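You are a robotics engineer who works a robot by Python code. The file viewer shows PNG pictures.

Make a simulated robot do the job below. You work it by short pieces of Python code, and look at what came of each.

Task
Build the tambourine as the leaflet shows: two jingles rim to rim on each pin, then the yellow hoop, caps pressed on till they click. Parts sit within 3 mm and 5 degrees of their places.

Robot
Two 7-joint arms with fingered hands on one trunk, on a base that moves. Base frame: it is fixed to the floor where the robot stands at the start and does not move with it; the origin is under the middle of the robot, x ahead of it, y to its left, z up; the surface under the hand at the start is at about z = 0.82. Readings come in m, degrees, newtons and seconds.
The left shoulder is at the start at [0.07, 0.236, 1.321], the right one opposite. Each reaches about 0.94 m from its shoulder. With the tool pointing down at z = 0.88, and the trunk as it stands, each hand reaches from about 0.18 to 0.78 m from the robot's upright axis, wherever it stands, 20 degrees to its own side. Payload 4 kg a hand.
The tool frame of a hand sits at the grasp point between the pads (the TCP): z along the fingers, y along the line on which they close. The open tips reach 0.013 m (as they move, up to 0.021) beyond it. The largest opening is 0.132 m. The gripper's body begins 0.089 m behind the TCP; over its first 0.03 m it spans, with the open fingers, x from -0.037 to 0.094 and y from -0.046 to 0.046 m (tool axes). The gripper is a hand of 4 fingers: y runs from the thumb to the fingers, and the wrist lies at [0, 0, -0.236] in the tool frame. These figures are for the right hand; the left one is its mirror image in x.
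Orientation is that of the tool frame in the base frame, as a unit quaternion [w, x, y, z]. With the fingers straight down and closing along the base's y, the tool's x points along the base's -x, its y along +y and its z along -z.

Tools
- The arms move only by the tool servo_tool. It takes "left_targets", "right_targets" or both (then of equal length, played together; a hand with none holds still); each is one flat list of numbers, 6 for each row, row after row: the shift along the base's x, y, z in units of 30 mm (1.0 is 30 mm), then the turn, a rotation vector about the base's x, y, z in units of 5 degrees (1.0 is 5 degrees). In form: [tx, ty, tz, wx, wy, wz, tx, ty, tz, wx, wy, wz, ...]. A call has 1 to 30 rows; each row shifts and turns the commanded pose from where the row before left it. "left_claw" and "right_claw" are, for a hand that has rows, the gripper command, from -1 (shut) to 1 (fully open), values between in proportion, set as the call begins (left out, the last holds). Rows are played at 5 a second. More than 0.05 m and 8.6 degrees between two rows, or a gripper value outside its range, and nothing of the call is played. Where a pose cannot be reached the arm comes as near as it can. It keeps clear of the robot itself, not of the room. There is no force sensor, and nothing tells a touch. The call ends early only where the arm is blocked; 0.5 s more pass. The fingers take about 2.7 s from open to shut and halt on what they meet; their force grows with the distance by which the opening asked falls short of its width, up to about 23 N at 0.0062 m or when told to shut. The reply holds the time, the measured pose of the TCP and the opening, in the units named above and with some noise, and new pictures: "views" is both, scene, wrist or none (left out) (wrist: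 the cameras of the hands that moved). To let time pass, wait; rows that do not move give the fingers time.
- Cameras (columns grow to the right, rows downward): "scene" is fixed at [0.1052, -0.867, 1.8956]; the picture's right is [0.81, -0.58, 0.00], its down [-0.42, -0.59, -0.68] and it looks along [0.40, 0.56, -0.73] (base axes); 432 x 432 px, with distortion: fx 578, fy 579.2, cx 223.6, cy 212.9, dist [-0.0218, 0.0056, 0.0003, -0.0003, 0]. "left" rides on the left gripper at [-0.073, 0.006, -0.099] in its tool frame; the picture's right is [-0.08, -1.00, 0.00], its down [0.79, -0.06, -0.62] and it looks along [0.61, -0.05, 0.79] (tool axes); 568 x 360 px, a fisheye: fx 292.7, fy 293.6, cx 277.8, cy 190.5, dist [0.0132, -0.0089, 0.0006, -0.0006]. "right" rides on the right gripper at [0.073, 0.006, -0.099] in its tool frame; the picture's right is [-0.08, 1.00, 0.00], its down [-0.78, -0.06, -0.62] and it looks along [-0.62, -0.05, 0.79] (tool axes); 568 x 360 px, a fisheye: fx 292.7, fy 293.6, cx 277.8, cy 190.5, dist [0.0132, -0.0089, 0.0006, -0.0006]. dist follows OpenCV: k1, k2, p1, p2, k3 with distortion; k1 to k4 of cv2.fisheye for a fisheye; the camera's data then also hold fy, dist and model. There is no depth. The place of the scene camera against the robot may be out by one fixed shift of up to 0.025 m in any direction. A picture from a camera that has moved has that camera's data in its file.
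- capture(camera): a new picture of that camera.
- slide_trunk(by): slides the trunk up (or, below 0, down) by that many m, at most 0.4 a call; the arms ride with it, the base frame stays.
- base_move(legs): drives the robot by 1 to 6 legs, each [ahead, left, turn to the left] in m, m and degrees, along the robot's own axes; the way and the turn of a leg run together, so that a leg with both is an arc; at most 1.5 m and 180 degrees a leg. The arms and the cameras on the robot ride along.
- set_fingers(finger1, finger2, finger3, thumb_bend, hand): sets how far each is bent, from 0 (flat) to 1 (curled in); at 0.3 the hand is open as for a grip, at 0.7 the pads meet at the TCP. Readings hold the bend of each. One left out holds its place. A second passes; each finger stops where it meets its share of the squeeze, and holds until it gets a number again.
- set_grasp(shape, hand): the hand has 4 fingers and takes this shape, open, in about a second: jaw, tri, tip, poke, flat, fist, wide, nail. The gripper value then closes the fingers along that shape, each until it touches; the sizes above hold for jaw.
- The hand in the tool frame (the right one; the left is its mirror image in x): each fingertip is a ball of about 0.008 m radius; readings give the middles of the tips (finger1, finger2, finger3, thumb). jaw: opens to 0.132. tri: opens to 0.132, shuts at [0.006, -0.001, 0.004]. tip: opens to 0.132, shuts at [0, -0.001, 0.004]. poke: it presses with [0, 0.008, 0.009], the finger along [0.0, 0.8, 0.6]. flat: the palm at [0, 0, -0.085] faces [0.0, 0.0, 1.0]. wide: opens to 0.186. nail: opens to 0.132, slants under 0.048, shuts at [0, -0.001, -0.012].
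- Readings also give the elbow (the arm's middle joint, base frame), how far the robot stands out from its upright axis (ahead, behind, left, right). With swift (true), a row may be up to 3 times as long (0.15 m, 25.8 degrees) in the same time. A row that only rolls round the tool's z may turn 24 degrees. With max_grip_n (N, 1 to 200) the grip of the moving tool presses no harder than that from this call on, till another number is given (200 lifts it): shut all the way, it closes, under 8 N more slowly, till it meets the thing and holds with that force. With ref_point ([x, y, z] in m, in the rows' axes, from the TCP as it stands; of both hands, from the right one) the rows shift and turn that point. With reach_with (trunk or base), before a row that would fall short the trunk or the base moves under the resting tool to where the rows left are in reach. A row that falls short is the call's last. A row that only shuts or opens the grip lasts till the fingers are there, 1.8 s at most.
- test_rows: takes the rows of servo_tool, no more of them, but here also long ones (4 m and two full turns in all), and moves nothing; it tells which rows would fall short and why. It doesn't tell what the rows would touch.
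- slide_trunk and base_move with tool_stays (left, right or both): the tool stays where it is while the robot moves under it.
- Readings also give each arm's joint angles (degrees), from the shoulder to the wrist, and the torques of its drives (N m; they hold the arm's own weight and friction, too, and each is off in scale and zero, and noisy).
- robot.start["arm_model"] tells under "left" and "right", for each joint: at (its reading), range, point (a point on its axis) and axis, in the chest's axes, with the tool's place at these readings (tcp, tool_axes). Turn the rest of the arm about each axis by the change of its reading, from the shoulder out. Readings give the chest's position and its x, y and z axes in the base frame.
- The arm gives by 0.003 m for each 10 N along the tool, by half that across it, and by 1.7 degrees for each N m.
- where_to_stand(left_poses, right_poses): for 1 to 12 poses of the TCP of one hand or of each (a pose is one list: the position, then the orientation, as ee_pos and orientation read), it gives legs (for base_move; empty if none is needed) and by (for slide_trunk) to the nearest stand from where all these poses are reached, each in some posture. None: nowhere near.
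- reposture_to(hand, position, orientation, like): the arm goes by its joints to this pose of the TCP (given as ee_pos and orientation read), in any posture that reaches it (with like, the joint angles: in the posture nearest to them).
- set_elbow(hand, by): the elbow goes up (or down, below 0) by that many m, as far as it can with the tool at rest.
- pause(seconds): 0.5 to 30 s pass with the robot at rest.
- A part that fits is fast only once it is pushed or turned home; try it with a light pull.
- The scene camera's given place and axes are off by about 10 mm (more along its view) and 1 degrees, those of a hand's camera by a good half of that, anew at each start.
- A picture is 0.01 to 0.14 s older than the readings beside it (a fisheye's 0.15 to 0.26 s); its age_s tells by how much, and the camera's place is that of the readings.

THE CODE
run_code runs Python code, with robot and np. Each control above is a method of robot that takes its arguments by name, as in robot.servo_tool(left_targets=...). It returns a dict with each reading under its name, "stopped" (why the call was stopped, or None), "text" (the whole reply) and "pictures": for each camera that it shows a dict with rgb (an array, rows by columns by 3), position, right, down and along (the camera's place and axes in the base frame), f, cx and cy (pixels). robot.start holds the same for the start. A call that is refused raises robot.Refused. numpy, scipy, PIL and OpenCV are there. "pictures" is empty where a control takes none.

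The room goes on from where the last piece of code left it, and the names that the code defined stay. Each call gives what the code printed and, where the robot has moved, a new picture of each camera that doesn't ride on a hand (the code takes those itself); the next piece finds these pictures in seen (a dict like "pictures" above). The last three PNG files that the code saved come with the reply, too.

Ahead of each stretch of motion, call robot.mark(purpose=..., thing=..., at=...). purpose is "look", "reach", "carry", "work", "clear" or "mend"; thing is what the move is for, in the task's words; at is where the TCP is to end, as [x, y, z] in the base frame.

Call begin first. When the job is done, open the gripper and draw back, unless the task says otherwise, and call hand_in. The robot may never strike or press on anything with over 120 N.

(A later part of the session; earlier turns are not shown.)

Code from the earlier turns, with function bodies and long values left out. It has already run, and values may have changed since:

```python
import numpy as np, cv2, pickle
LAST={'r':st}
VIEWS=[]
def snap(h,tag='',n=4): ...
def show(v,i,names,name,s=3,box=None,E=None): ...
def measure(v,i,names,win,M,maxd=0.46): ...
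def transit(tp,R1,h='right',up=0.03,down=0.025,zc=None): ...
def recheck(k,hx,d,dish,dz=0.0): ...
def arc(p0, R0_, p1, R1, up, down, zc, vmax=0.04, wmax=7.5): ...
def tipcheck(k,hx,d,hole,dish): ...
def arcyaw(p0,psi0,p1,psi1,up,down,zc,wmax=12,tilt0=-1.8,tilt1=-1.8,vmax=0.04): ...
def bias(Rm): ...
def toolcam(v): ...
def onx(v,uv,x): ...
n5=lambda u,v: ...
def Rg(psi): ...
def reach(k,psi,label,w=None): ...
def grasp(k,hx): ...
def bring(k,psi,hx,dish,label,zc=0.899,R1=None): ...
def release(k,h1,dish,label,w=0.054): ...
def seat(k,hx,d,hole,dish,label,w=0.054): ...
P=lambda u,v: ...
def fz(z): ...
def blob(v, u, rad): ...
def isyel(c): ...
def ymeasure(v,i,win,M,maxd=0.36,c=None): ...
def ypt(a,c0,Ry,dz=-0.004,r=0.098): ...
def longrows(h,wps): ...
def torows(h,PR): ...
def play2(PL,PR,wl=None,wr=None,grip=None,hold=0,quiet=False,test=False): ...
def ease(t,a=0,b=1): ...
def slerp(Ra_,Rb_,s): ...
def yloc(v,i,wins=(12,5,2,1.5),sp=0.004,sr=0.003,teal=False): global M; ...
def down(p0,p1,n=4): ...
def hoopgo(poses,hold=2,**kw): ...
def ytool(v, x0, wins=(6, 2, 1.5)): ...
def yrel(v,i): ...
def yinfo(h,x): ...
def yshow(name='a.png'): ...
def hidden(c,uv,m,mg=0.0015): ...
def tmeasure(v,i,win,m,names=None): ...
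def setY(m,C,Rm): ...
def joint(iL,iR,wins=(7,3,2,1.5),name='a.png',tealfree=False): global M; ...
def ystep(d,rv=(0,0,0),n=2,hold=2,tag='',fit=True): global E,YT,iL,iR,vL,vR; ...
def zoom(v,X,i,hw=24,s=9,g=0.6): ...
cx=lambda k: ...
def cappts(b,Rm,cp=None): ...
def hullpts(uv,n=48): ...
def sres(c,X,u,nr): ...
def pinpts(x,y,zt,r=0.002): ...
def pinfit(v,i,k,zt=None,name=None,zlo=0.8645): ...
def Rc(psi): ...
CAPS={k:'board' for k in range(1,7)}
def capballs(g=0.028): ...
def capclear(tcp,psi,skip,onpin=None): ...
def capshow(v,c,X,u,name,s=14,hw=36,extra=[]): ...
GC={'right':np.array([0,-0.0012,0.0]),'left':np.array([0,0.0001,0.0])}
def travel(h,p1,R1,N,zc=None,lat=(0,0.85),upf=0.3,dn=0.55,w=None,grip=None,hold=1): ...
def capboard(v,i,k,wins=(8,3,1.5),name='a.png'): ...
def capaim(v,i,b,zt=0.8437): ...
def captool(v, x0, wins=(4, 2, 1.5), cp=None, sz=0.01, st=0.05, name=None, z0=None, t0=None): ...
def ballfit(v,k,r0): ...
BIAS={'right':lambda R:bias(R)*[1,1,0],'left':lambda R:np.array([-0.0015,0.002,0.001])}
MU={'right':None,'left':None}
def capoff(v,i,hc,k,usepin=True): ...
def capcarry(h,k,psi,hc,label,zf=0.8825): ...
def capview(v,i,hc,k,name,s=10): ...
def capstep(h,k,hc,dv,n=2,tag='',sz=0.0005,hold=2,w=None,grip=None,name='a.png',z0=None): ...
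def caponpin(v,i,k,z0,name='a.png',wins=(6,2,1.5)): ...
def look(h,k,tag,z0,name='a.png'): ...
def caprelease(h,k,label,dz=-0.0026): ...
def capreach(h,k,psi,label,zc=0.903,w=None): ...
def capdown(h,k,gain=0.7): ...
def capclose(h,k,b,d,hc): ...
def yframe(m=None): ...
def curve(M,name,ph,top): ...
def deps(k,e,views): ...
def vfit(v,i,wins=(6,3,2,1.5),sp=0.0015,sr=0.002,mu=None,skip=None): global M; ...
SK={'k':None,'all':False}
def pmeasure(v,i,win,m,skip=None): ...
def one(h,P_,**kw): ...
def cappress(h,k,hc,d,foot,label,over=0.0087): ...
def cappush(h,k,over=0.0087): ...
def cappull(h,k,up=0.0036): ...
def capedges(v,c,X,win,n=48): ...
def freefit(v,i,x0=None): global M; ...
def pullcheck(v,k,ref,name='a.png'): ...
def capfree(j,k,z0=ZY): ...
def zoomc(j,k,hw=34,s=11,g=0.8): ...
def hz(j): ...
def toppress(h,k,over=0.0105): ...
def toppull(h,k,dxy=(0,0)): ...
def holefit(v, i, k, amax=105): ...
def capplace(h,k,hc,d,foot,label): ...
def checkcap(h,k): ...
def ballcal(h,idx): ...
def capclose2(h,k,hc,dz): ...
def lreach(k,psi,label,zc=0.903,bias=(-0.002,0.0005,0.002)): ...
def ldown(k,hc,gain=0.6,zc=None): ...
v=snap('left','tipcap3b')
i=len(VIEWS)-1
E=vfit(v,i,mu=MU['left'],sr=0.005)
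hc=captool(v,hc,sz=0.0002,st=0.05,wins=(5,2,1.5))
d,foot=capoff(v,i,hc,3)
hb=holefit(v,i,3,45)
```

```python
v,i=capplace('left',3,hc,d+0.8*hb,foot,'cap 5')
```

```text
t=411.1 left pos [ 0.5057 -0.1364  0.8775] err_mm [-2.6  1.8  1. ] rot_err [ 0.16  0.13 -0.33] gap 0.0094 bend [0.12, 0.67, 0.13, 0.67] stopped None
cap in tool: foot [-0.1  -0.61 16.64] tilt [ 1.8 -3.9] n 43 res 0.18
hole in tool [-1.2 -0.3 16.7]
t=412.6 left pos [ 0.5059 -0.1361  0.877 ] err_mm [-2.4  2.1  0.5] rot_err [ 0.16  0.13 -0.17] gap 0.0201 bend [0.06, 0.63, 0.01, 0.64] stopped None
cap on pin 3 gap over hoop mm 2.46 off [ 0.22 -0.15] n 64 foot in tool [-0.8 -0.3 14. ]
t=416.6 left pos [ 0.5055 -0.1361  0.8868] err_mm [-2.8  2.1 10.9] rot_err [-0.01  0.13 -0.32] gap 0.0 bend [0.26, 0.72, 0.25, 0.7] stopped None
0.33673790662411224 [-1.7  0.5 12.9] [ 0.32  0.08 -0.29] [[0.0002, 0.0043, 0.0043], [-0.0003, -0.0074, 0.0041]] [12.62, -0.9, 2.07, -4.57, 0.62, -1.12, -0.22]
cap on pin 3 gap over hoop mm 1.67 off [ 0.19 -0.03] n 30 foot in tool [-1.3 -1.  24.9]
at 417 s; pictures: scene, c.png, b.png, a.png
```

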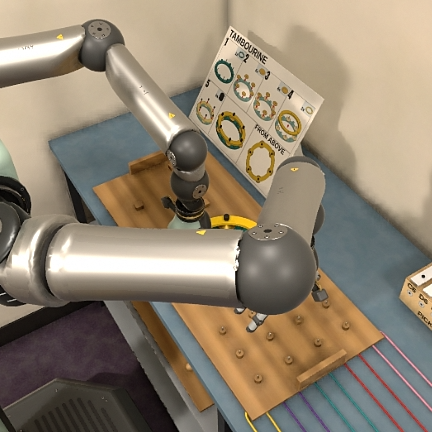

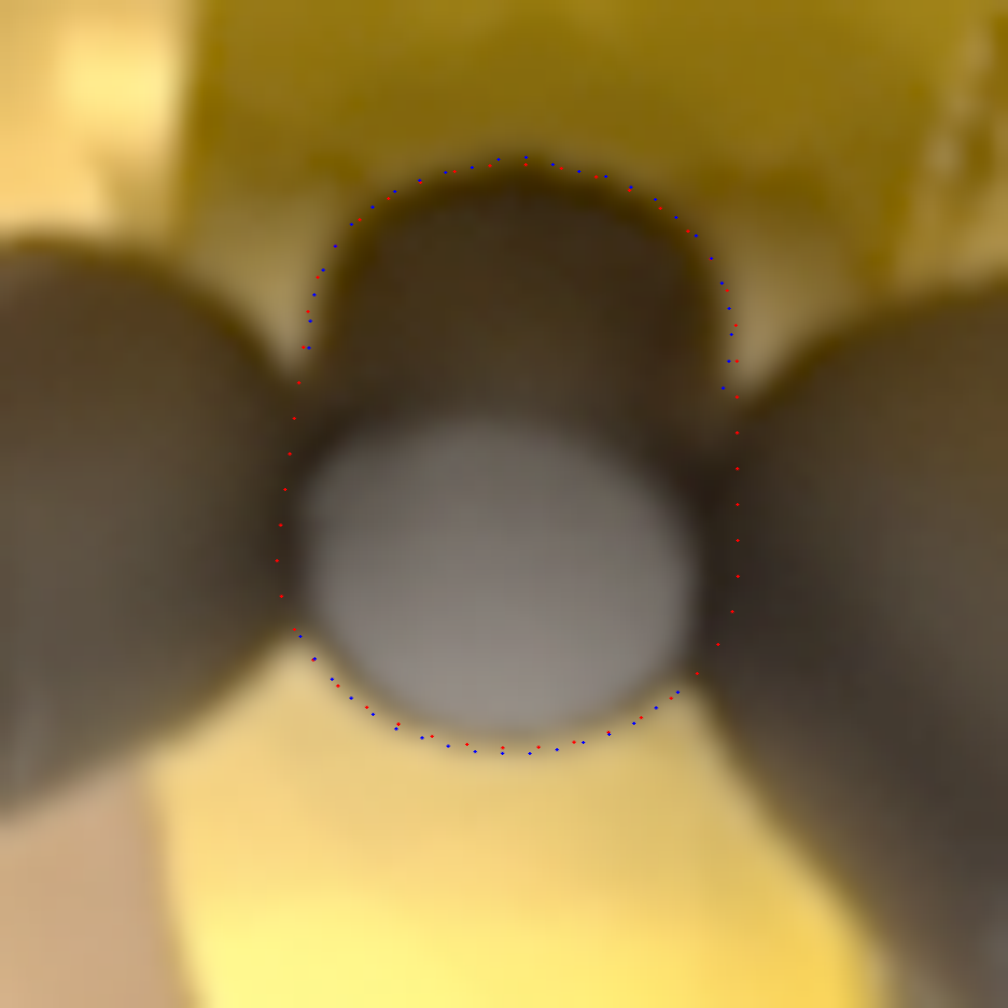

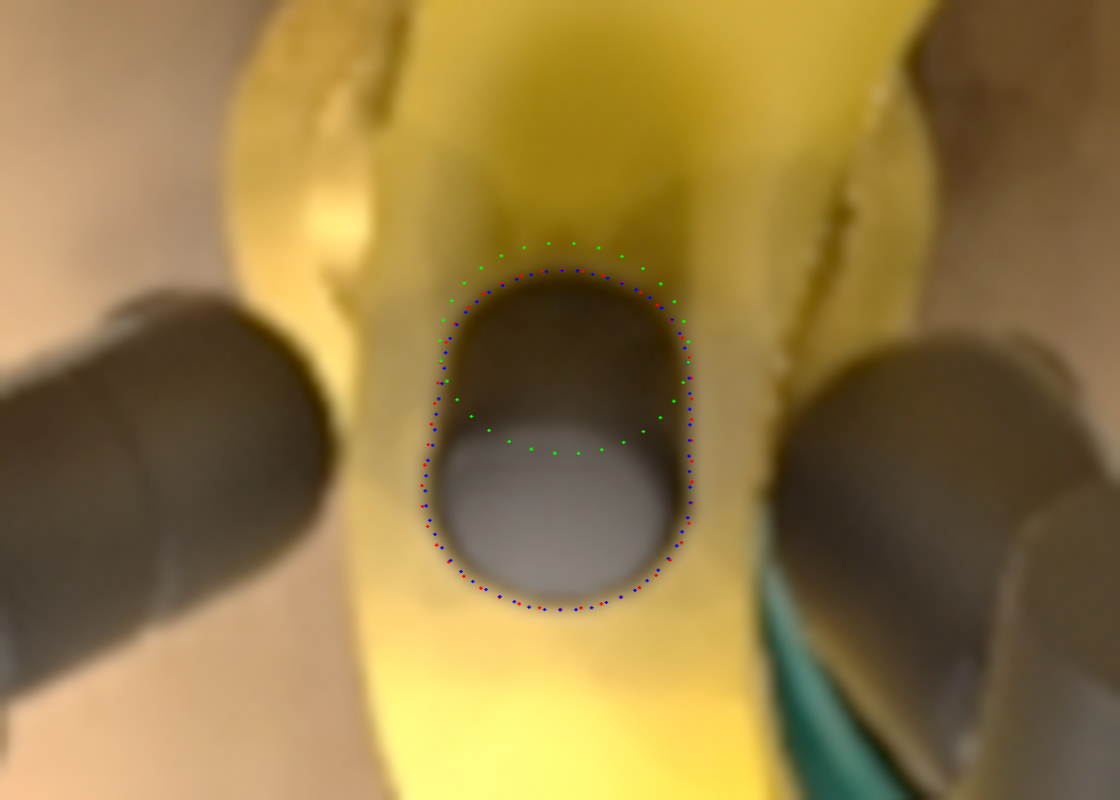

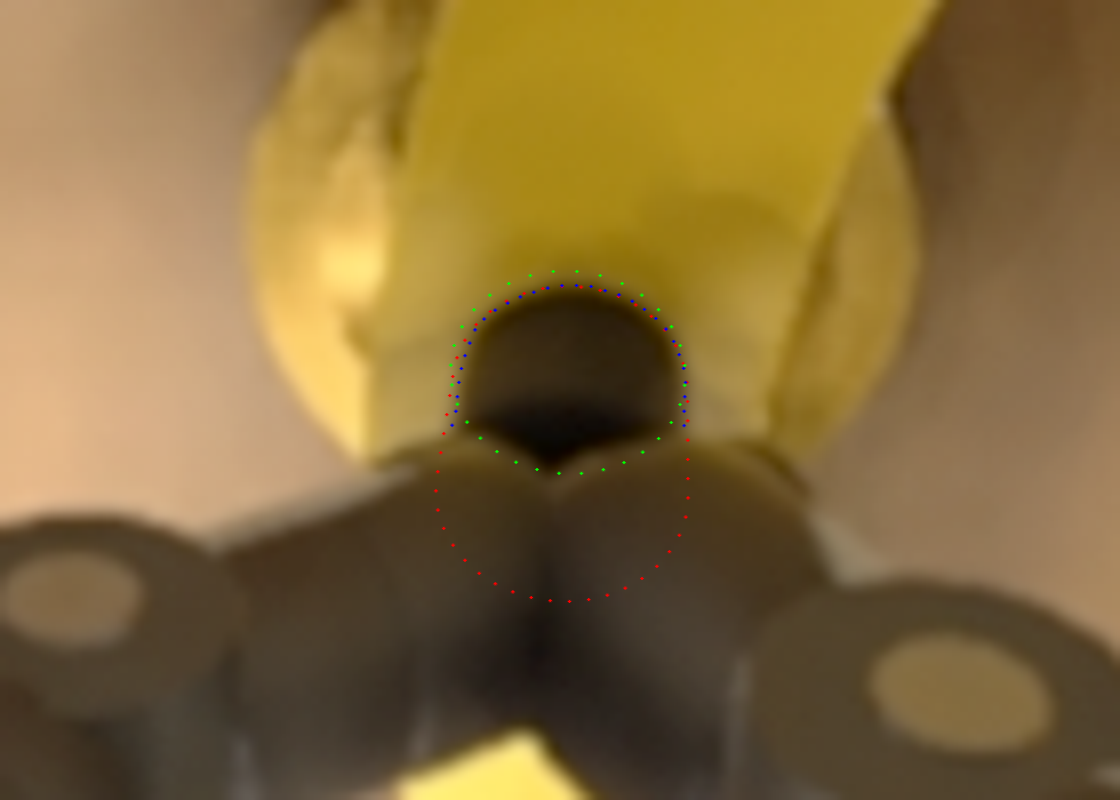

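```python
LAST['f']=np.array([-0.0001,-0.0003,0.0153]); lift,gap=checkcap('left',3)
```

```text
t=422.0 left pos [ 0.5072 -0.1365  0.8761] err_mm [-1.4  1.7 -0.6] rot_err [ 0.16  0.13 -0.33] gap 0.0104 bend [0.24, 0.67, 0.24, 0.67] stopped None
t=423.1 left pos [ 0.5077 -0.1368  0.8811] err_mm [-0.9  1.4  0.4] rot_err [ 0.16  0.13 -0.33] gap 0.0104 bend [0.25, 0.67, 0.26, 0.67] stopped None
[21.12, -1.53, 8.94, -3.42, -0.32, 0.15, -0.18]
cap on pin 3 gap over hoop mm 1.58 off [ 0.08 -0.11] n 40 foot in tool [-1.   0.2 14.5]
   regrip3 res 0.33 [('yP0', 13), ('yP4', 28), ('yP5', 20)] near z 16.1 far z 7.9 rel pose-cmd [-1.4  0.7  1.6] rot [ 0.4   0.07 -0.24]
cap on pin 3 gap over hoop mm 1.59 off [ 0.06 -0.12] n 42 foot in tool [-0.9  0.3 15. ]
   pullcap3 res 0.37 [('yP0', 16), ('yP4', 30), ('yP5', 19)] near z 16.6 far z 12.4 rel pose-cmd [-1.5  0.8 -1.9] rot [ 0.33 -1.08 -0.2 ]
side lifted mm 4.0 cap gap mm [np.float64(1.58), np.float64(1.59)]
at 423 s; pictures: scene, a.png
```

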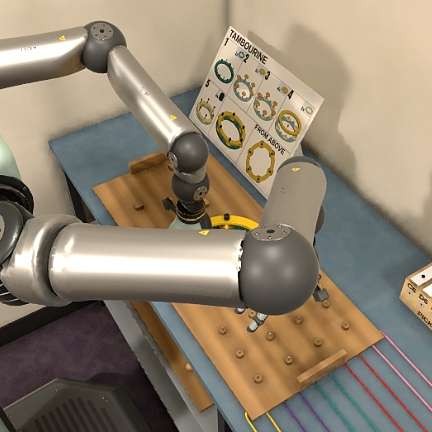

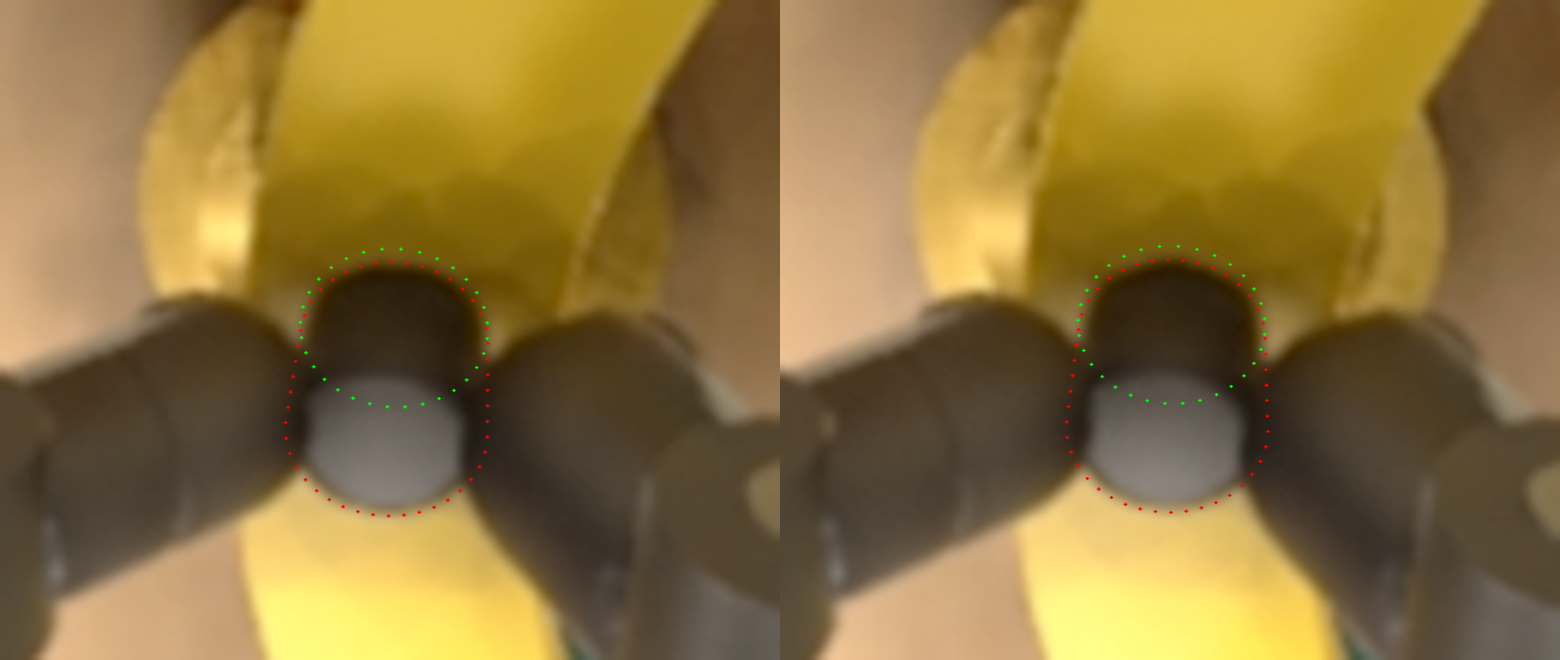

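```python
v,i,x=caprelease('left',3,'cap 5',dz=-0.0038); CAPS[1]='on'; SK.update(k=None,all=False); show(v,i,['yO','yI'],'b.png',s=2,E=v['E'])
```

```text
t=425.5 left pos [ 0.5072 -0.1372  0.8777] err_mm [-1.4  1.   0.8] rot_err [ 0.16  0.13 -0.33] gap 0.0264 bend [0.04, 0.62, 0.0, 0.62] stopped None
view 192 relcap3 n 233 [('yP0', 12), ('yP4', 31), ('yP5', 11)] res 0.3 dv [-0.9  3.3 -0.4  6.6  0.6  2.2] true-cmd [-0.9  0.9  3. ] z 0.8799 hoop 0.6045 -0.1422 -3.37
cap on pin 3 gap over hoop mm 1.18 off [ 0.15 -0.18] n 64 foot in tool [-0.6  0.4 16.6]
   tips [[0.0, 0.0215, 0.0058], [-0.0003, -0.0222, 0.0041]] torques [19.79, -1.18, 7.89, -2.72, -0.31, 0.1, -0.15]
at 426 s; pictures: scene, a.png, b.png
```

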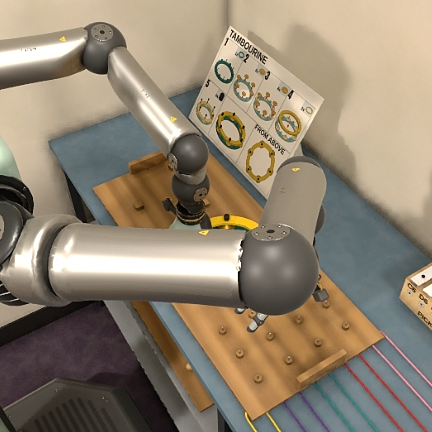

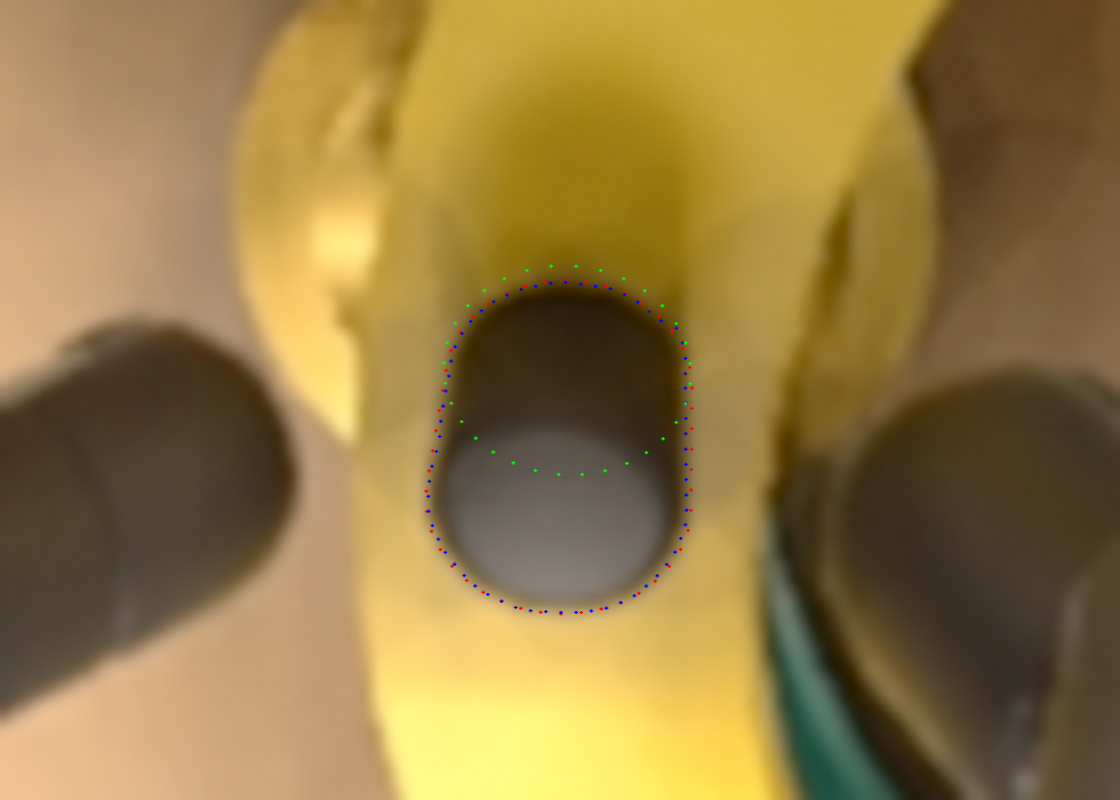

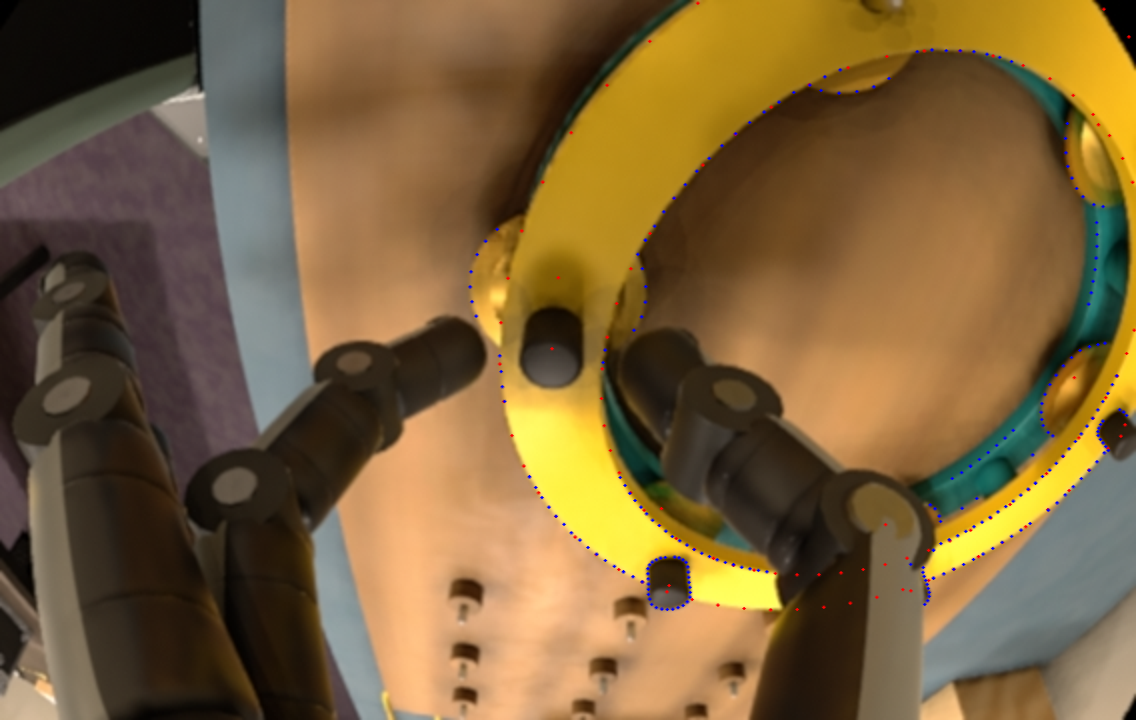

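```python
v,hc=lreach(3,65,'cap 6')
```

```text
t=428.6 left pos [0.4715 0.0229 0.8628] err_mm [-1.7  0.9  0.8] rot_err [-0.16  0.06 -0.  ] gap 0.0262 bend [0.01, 0.62, 0.0, 0.62] stopped None
cap in tool: foot [ 1.22 -2.4  35.25] tilt [ 2.2 -0. ] n 64 res 0.1
at 429 s; pictures: scene, a.png, b.png
```

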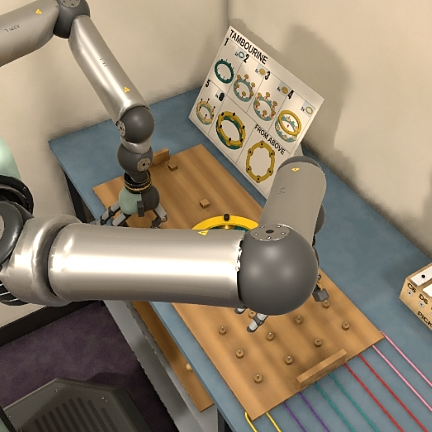

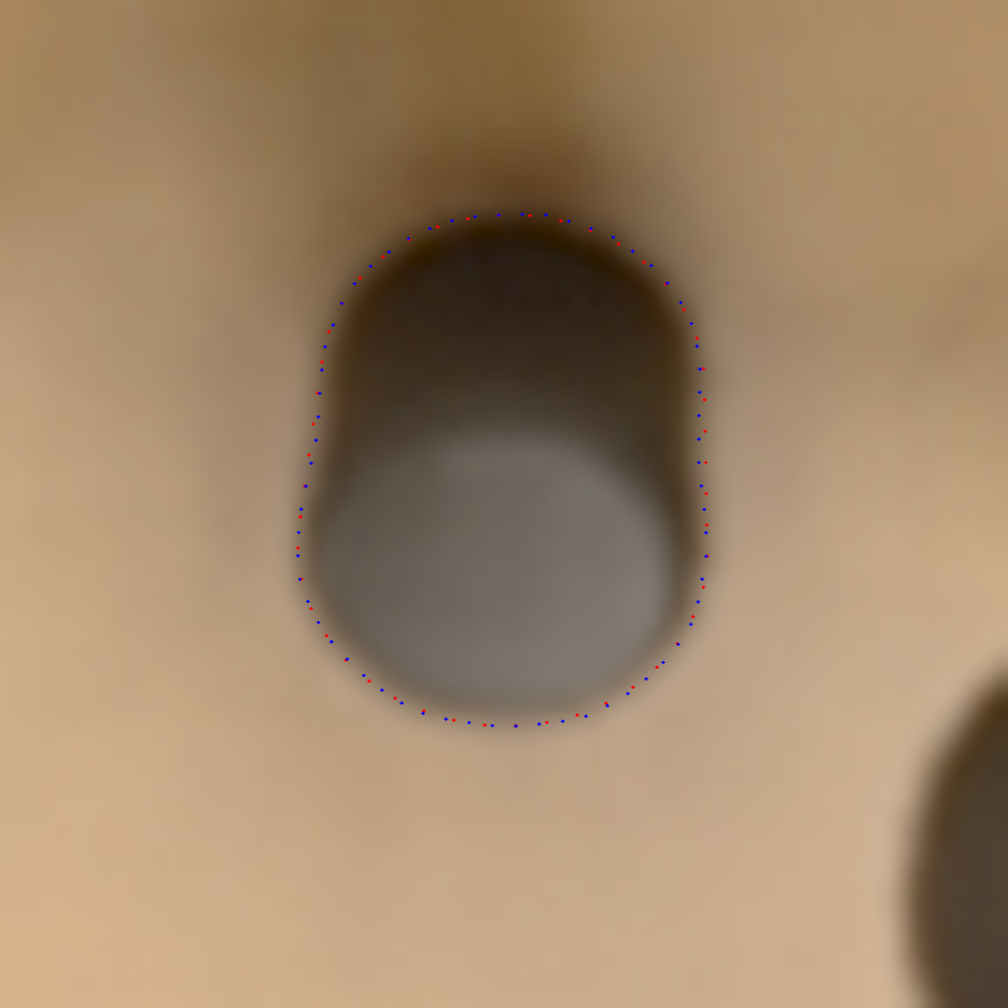

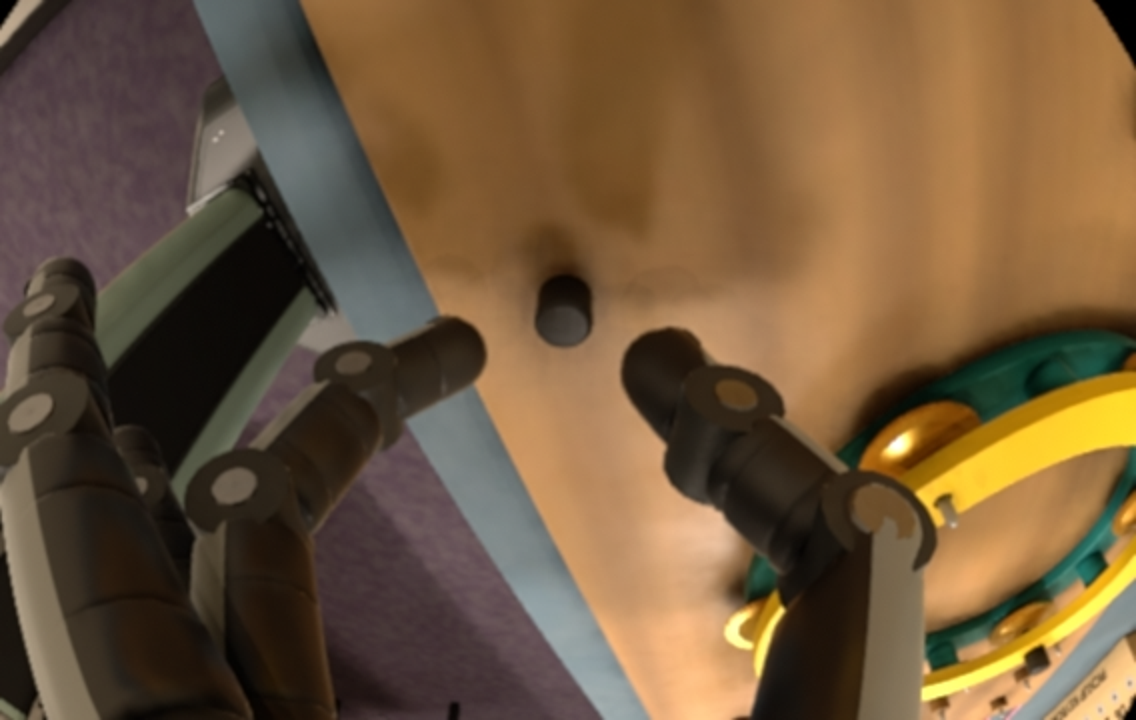

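```python
v,hc=ldown(3,hc,gain=0.6)
assert np.linalg.norm(hc[:2]-GC['left'][:2])<0.002 and abs(hc[2]-0.0172)<0.0012
hc=capclose2('left',3,hc,-0.0004)
```

```text
aim [  0.7  -1.8 -18.1]
t=429.9 left pos [0.4698 0.0231 0.8451] err_mm [-3.8  2.1  1.2] rot_err [-0.16  0.06 -0.  ] gap 0.0262 bend [0.01, 0.62, 0.0, 0.62] stopped None
cap in tool: foot [-0.41 -1.71 16.8 ] tilt [ 2.4 -0. ] n 63 res 0.15
[[0.0, 0.0215, 0.0058], [-0.0003, -0.0222, 0.0041]]
t=431.9 left pos [0.4725 0.023  0.8452] err_mm [-2.1  2.3  1.8] rot_err [-0.01  0.03 -0.  ] gap 0.007 bend [0.11, 0.67, 0.1, 0.68] stopped None
cap in tool: foot [-1.   -0.25 16.39] tilt [ 2.8 -0.1] n 15 res 0.04
[[-0.0009, 0.0117, 0.0063], [-0.0002, -0.014, 0.0043]]
at 432 s; pictures: scene, a.png
```

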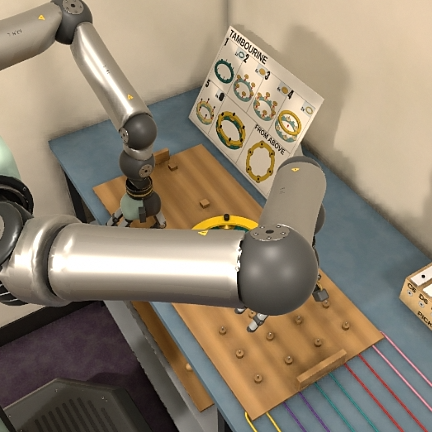

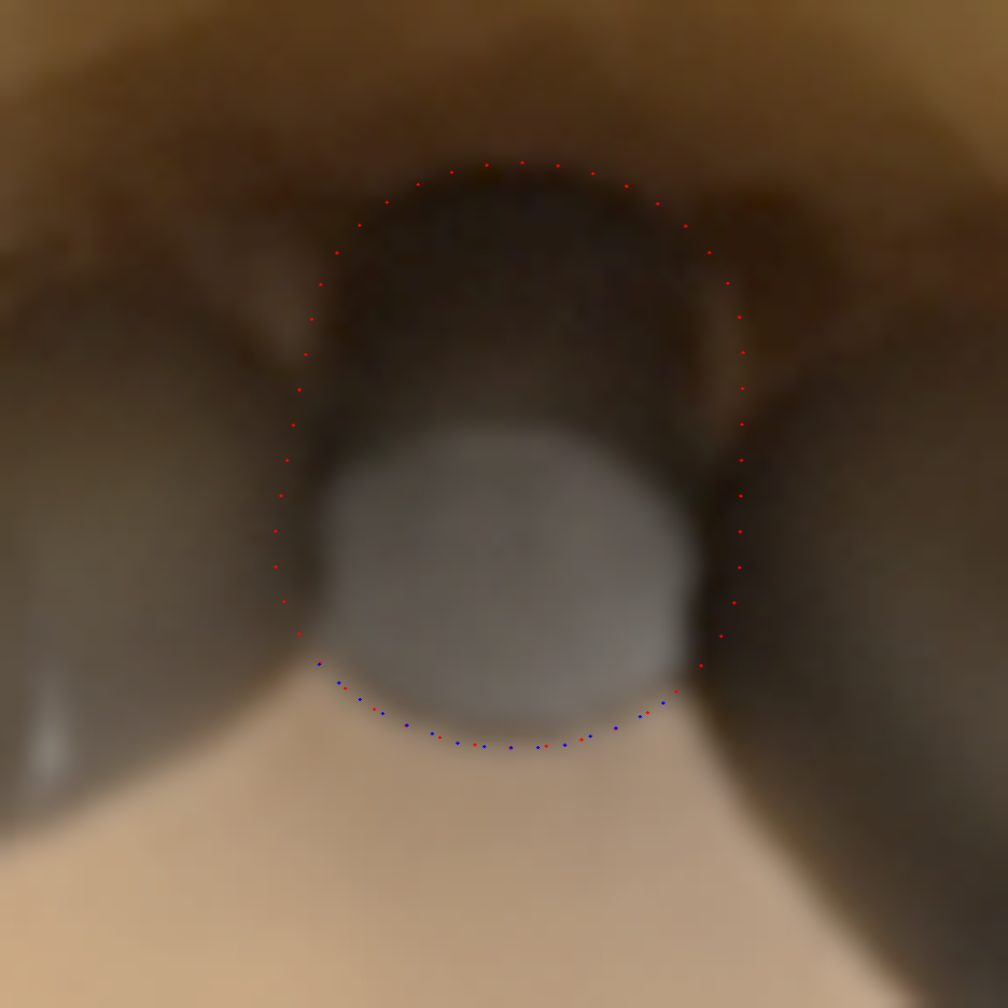

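```python
SK.update(k=2,all=False); v,i,hc,d,foot=capcarry('left',2,42,hc,'cap 6'); hb=holefit(v,i,2)
```

```text
clear at pin (np.float64(55.0), 'j1')
t=434.9 left pos [ 0.5592 -0.0544  0.8981] err_mm [-2.3  1.7  1.2] rot_err [-0.05  0.2  -0.05] gap 0.0068 bend [0.11, 0.67, 0.1, 0.68] stopped None
view 196 hover_cap2 n 304 [('yP0', 22), ('yP1', 32), ('yP2', 12), ('yP3', 32), ('yP5', 32)] res 0.38 dv [ 0.4  1.4  0.2 -0.5  4.   2. ] true-cmd [-2.6  1.2  1.4] z 0.8983 hoop 0.6045 -0.1422 -3.25
cap in tool: foot [-0.25  0.12 17.17] tilt [2.4 3.2] n 42 res 0.12
pin-foot mm [ 1.72 -0.3 ] foot z 0.8812 lean [2.3 2.3]
pin seen off model mm [0.68 0.39] 10
hole off model mm [-0.17  0.27] n 25
at 435 s; pictures: scene, a.png, b.png
```

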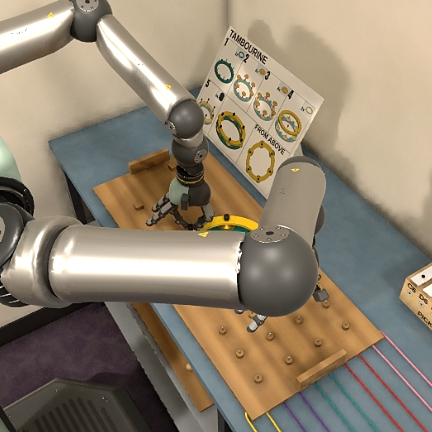

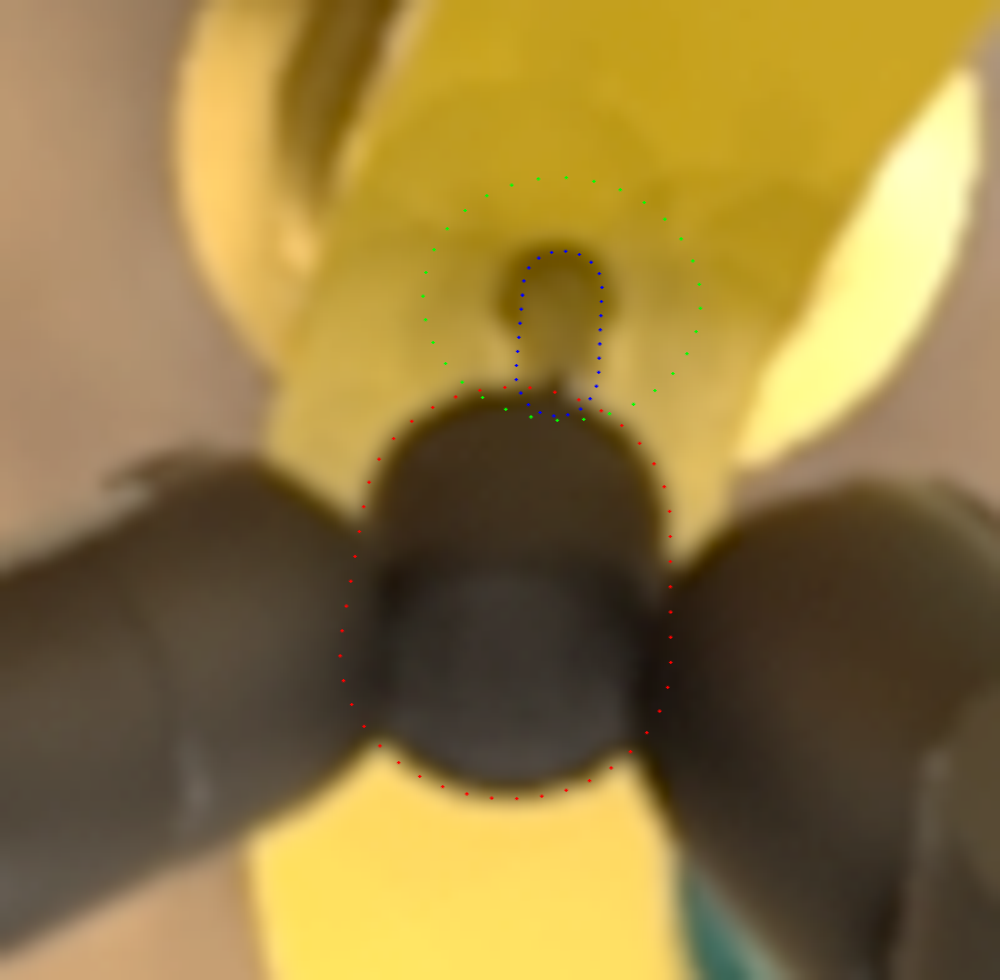

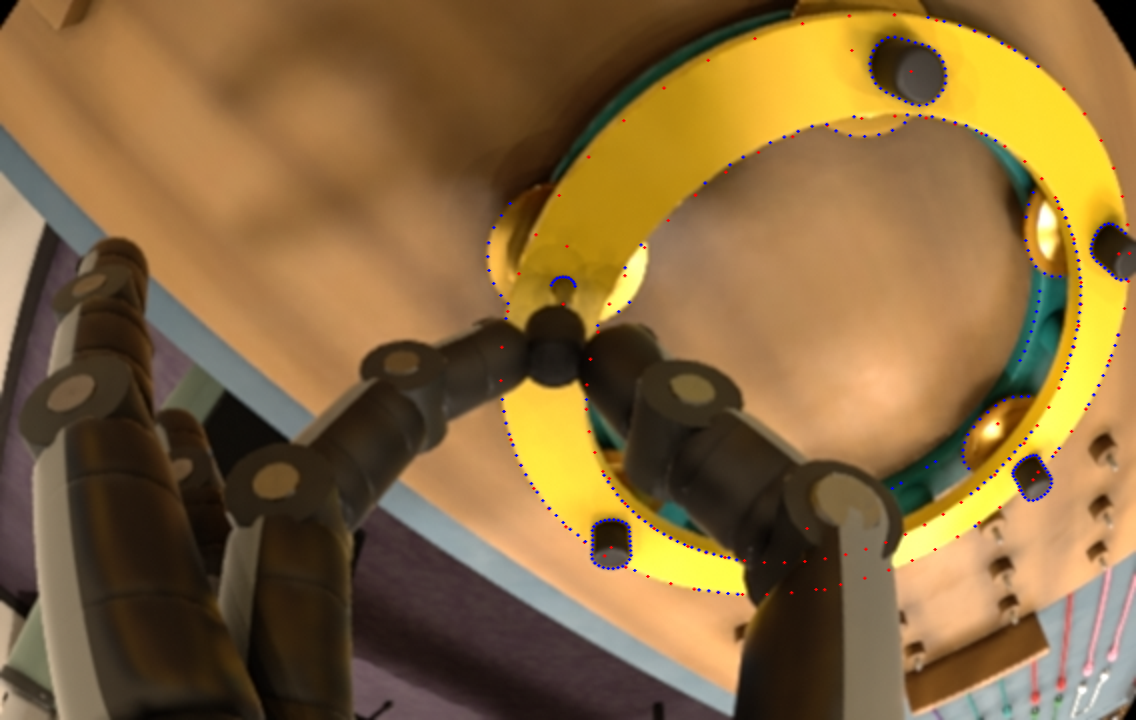

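```python
SK.update(k=2,all=True); v,i,hc,d,foot=capstep('left',2,hc,[0.0014,-0.0001,0.8745-foot[2]],tag='tipcap2',sz=0.0002,z0=0.0168); hb=holefit(v,i,2,45)
```

```text
t=435.8 left pos [ 0.5617 -0.0558  0.8914] err_mm [-1.2  0.4  1.2] rot_err [-0.05  0.2  -0.05] gap 0.0068 bend [0.11, 0.67, 0.1, 0.68] stopped None
view 197 tipcap2 n 305 [('yP0', 18), ('yP1', 32), ('yP3', 32), ('yP5', 32)] res 0.37 dv [-0.5  0.4  0.6  0.6  6.1  2.1] true-cmd [-1.9  1.7  1.9] z 0.8921 hoop 0.6046 -0.1422 -3.28
cap in tool: foot [-0.46  0.13 16.86] tilt [2.4 3.4] n 41 res 0.13
pin-foot mm [-0.41 -0.88] foot z 0.8752 lean [2.4 2.5]
   tips [[-0.0009, 0.0117, 0.0063], [-0.0002, -0.014, 0.0043]] torques [21.11, 0.01, 6.8, -3.69, -0.4, -0.04, -0.21]
hole off model mm [-0.41  0.27] n 25
at 436 s; pictures: scene, a.png
```

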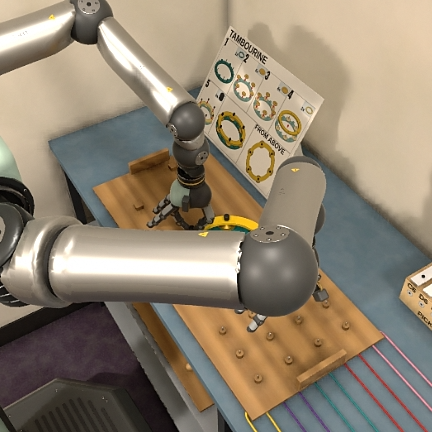

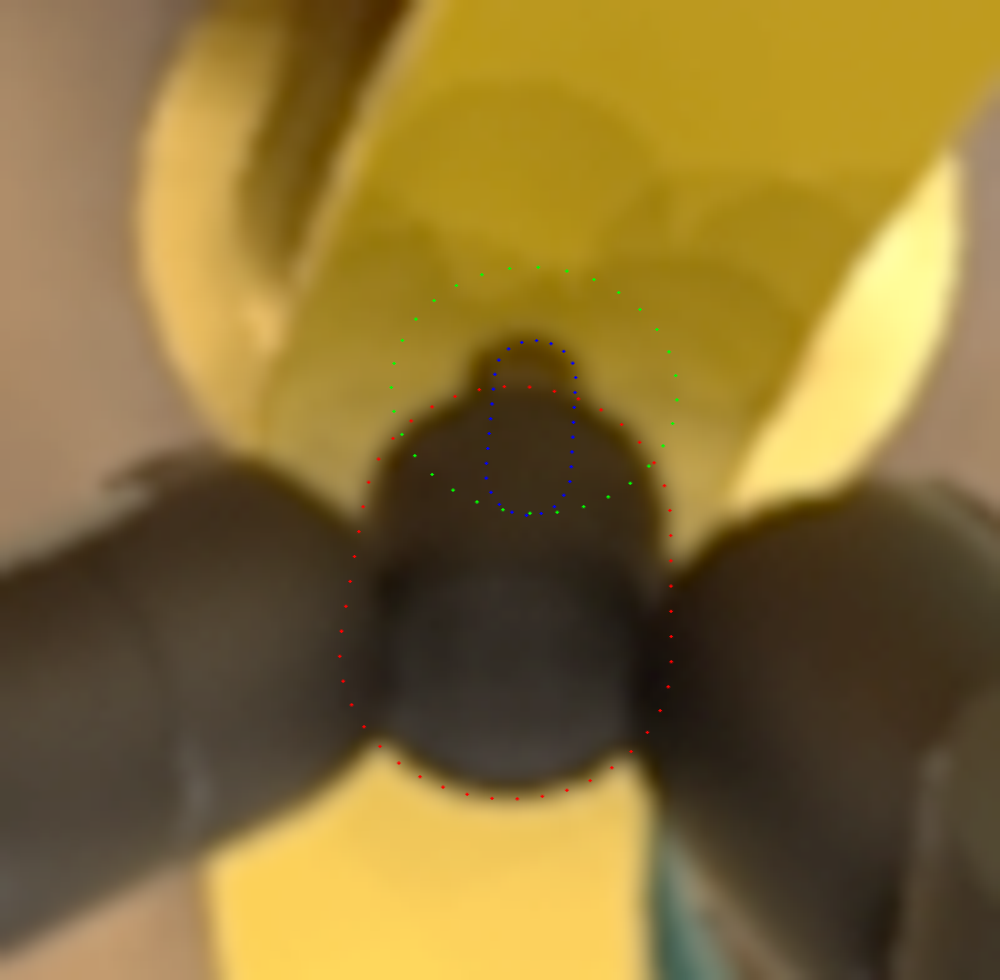

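```python
v,i=capplace('left',2,hc,(d+0.6*hb)*0.9,foot,'cap 6')
```

```text
t=437.3 left pos [ 0.5597 -0.0557  0.8799] err_mm [-2.6  1.1  2.3] rot_err [-0.05  0.2  -0.05] gap 0.0067 bend [0.11, 0.68, 0.1, 0.68] stopped None
cap in tool: foot [-0.75 -0.29 16.85] tilt [2.7 1.5] n 41 res 0.1
hole in tool [-1.7 -0.8 17.4]
t=439.0 left pos [ 0.5595 -0.0554  0.88  ] err_mm [-2.8  1.4  2.4] rot_err [-0.05  0.2  -0.05] gap 0.0232 bend [0.04, 0.63, 0.05, 0.63] stopped None
cap on pin 2 gap over hoop mm 1.27 off [-0.33  0.11] n 64 foot in tool [-1.6 -0.7 16.3]
t=442.9 left pos [ 0.5616 -0.0559  0.8873] err_mm [-0.7  0.9 10.3] rot_err [-0.18 -0.09 -0.06] gap 0.0002 bend [0.27, 0.71, 0.15, 0.72] stopped None
0.38866747000476526 [-2.7  1.  11.6] [-0.26 -0.29  0.12] [[-0.0005, 0.0046, 0.0033], [0.0, -0.0061, 0.0019]] [13.63, -0.7, 1.68, -3.45, 0.31, -0.67, -0.24]
cap on pin 2 gap over hoop mm 1.08 off [ 0.01 -0.07] n 31 foot in tool [-1.4 -0.4 25.3]
at 443 s; pictures: scene, c.png, b.png, a.png
```

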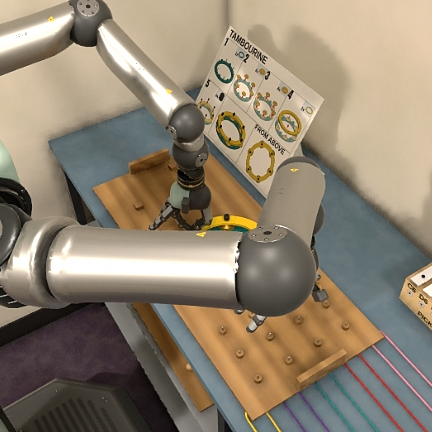

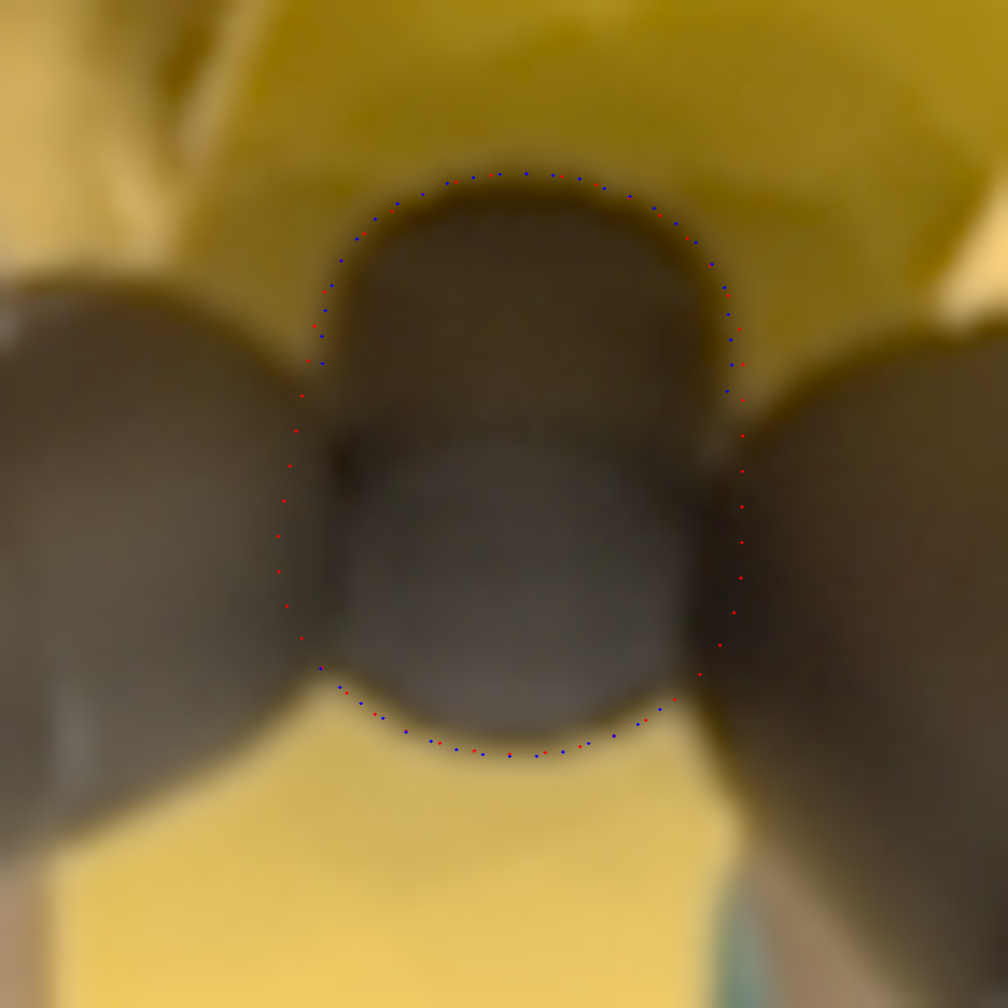

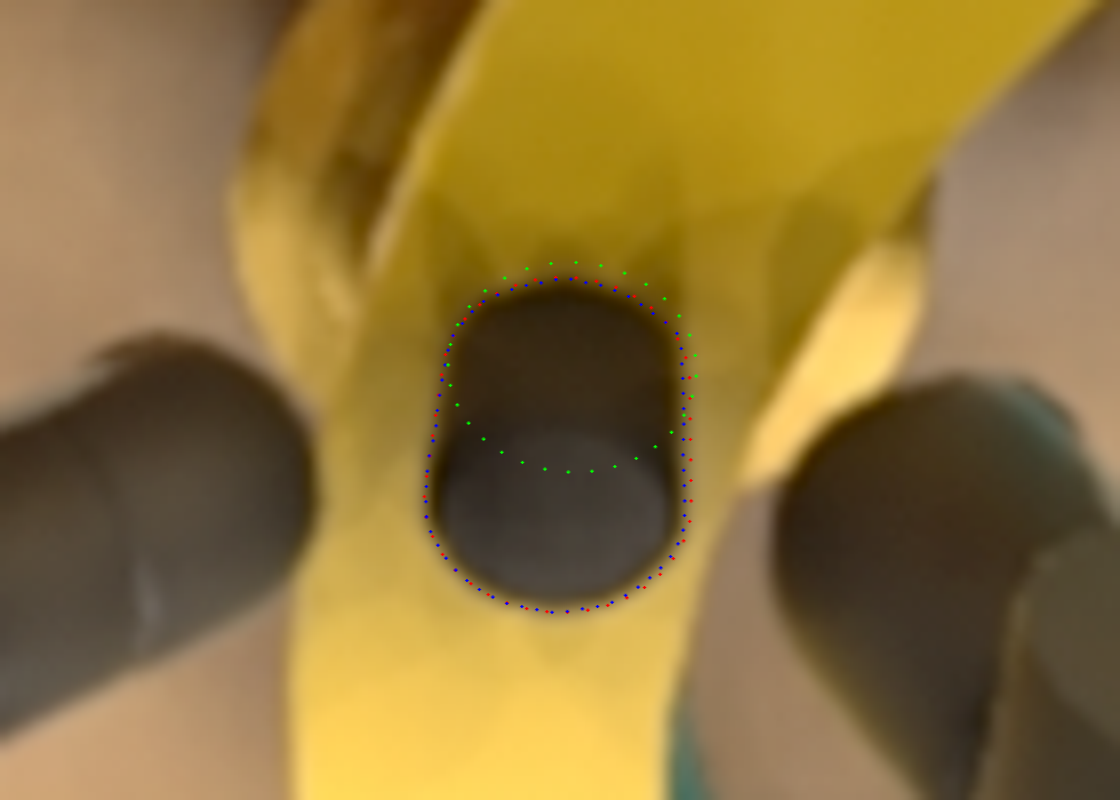

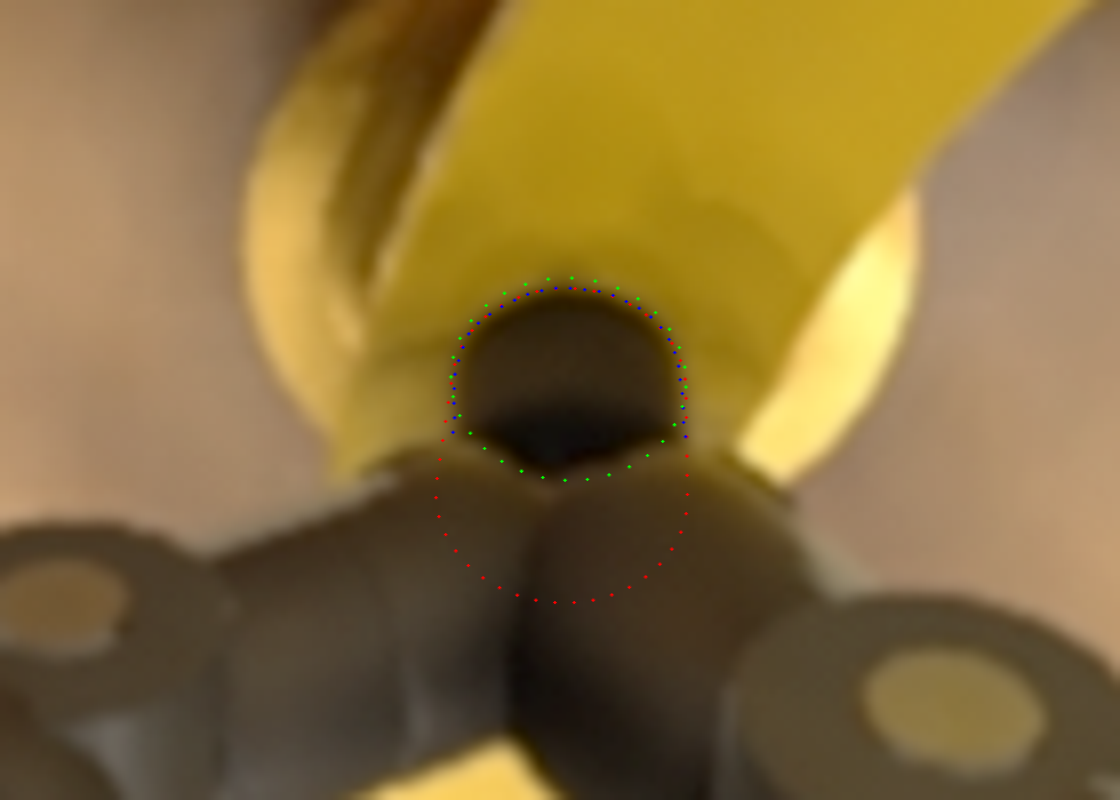

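```python
lift,gap=checkcap('left',2)
```

```text
t=448.2 left pos [ 0.5616 -0.0552  0.8782] err_mm [-1.9  1.3  0.4] rot_err [-0.01  0.1  -0.16] gap 0.0096 bend [0.24, 0.67, 0.26, 0.66] stopped None
t=449.4 left pos [ 0.5609 -0.0566  0.8817] err_mm [-2.6 -0.1 -0.1] rot_err [-0.01  0.1  -0.16] gap 0.0096 bend [0.26, 0.67, 0.27, 0.67] stopped None
[22.21, -0.43, 7.94, -4.54, -0.29, -0.05, -0.19]
cap on pin 2 gap over hoop mm 0.87 off [-0.04 -0.16] n 43 foot in tool [-0.4 -0.2 17.9]
   regrip2 res 0.42 [('yP1', 21), ('yP3', 32), ('yP4', 7), ('yP5', 32)] near z 18.8 far z 10.8 rel pose-cmd [-3.   1.1  3.2] rot [ 0.17 -0.08 -0.06]
cap on pin 2 gap over hoop mm 0.9 off [ 0.02 -0.19] n 43 foot in tool [-0.2 -0.  19.2]
   pullcap2 res 0.42 [('yP1', 19), ('yP3', 32), ('yP4', 6), ('yP5', 32)] near z 20.1 far z 13.1 rel pose-cmd [-2.8  1.2  0.5] rot [-0.1  -0.19 -0.14]
side lifted mm 1.0 cap gap mm [np.float64(0.87), np.float64(0.9)]
at 449 s; pictures: scene, a.png
```

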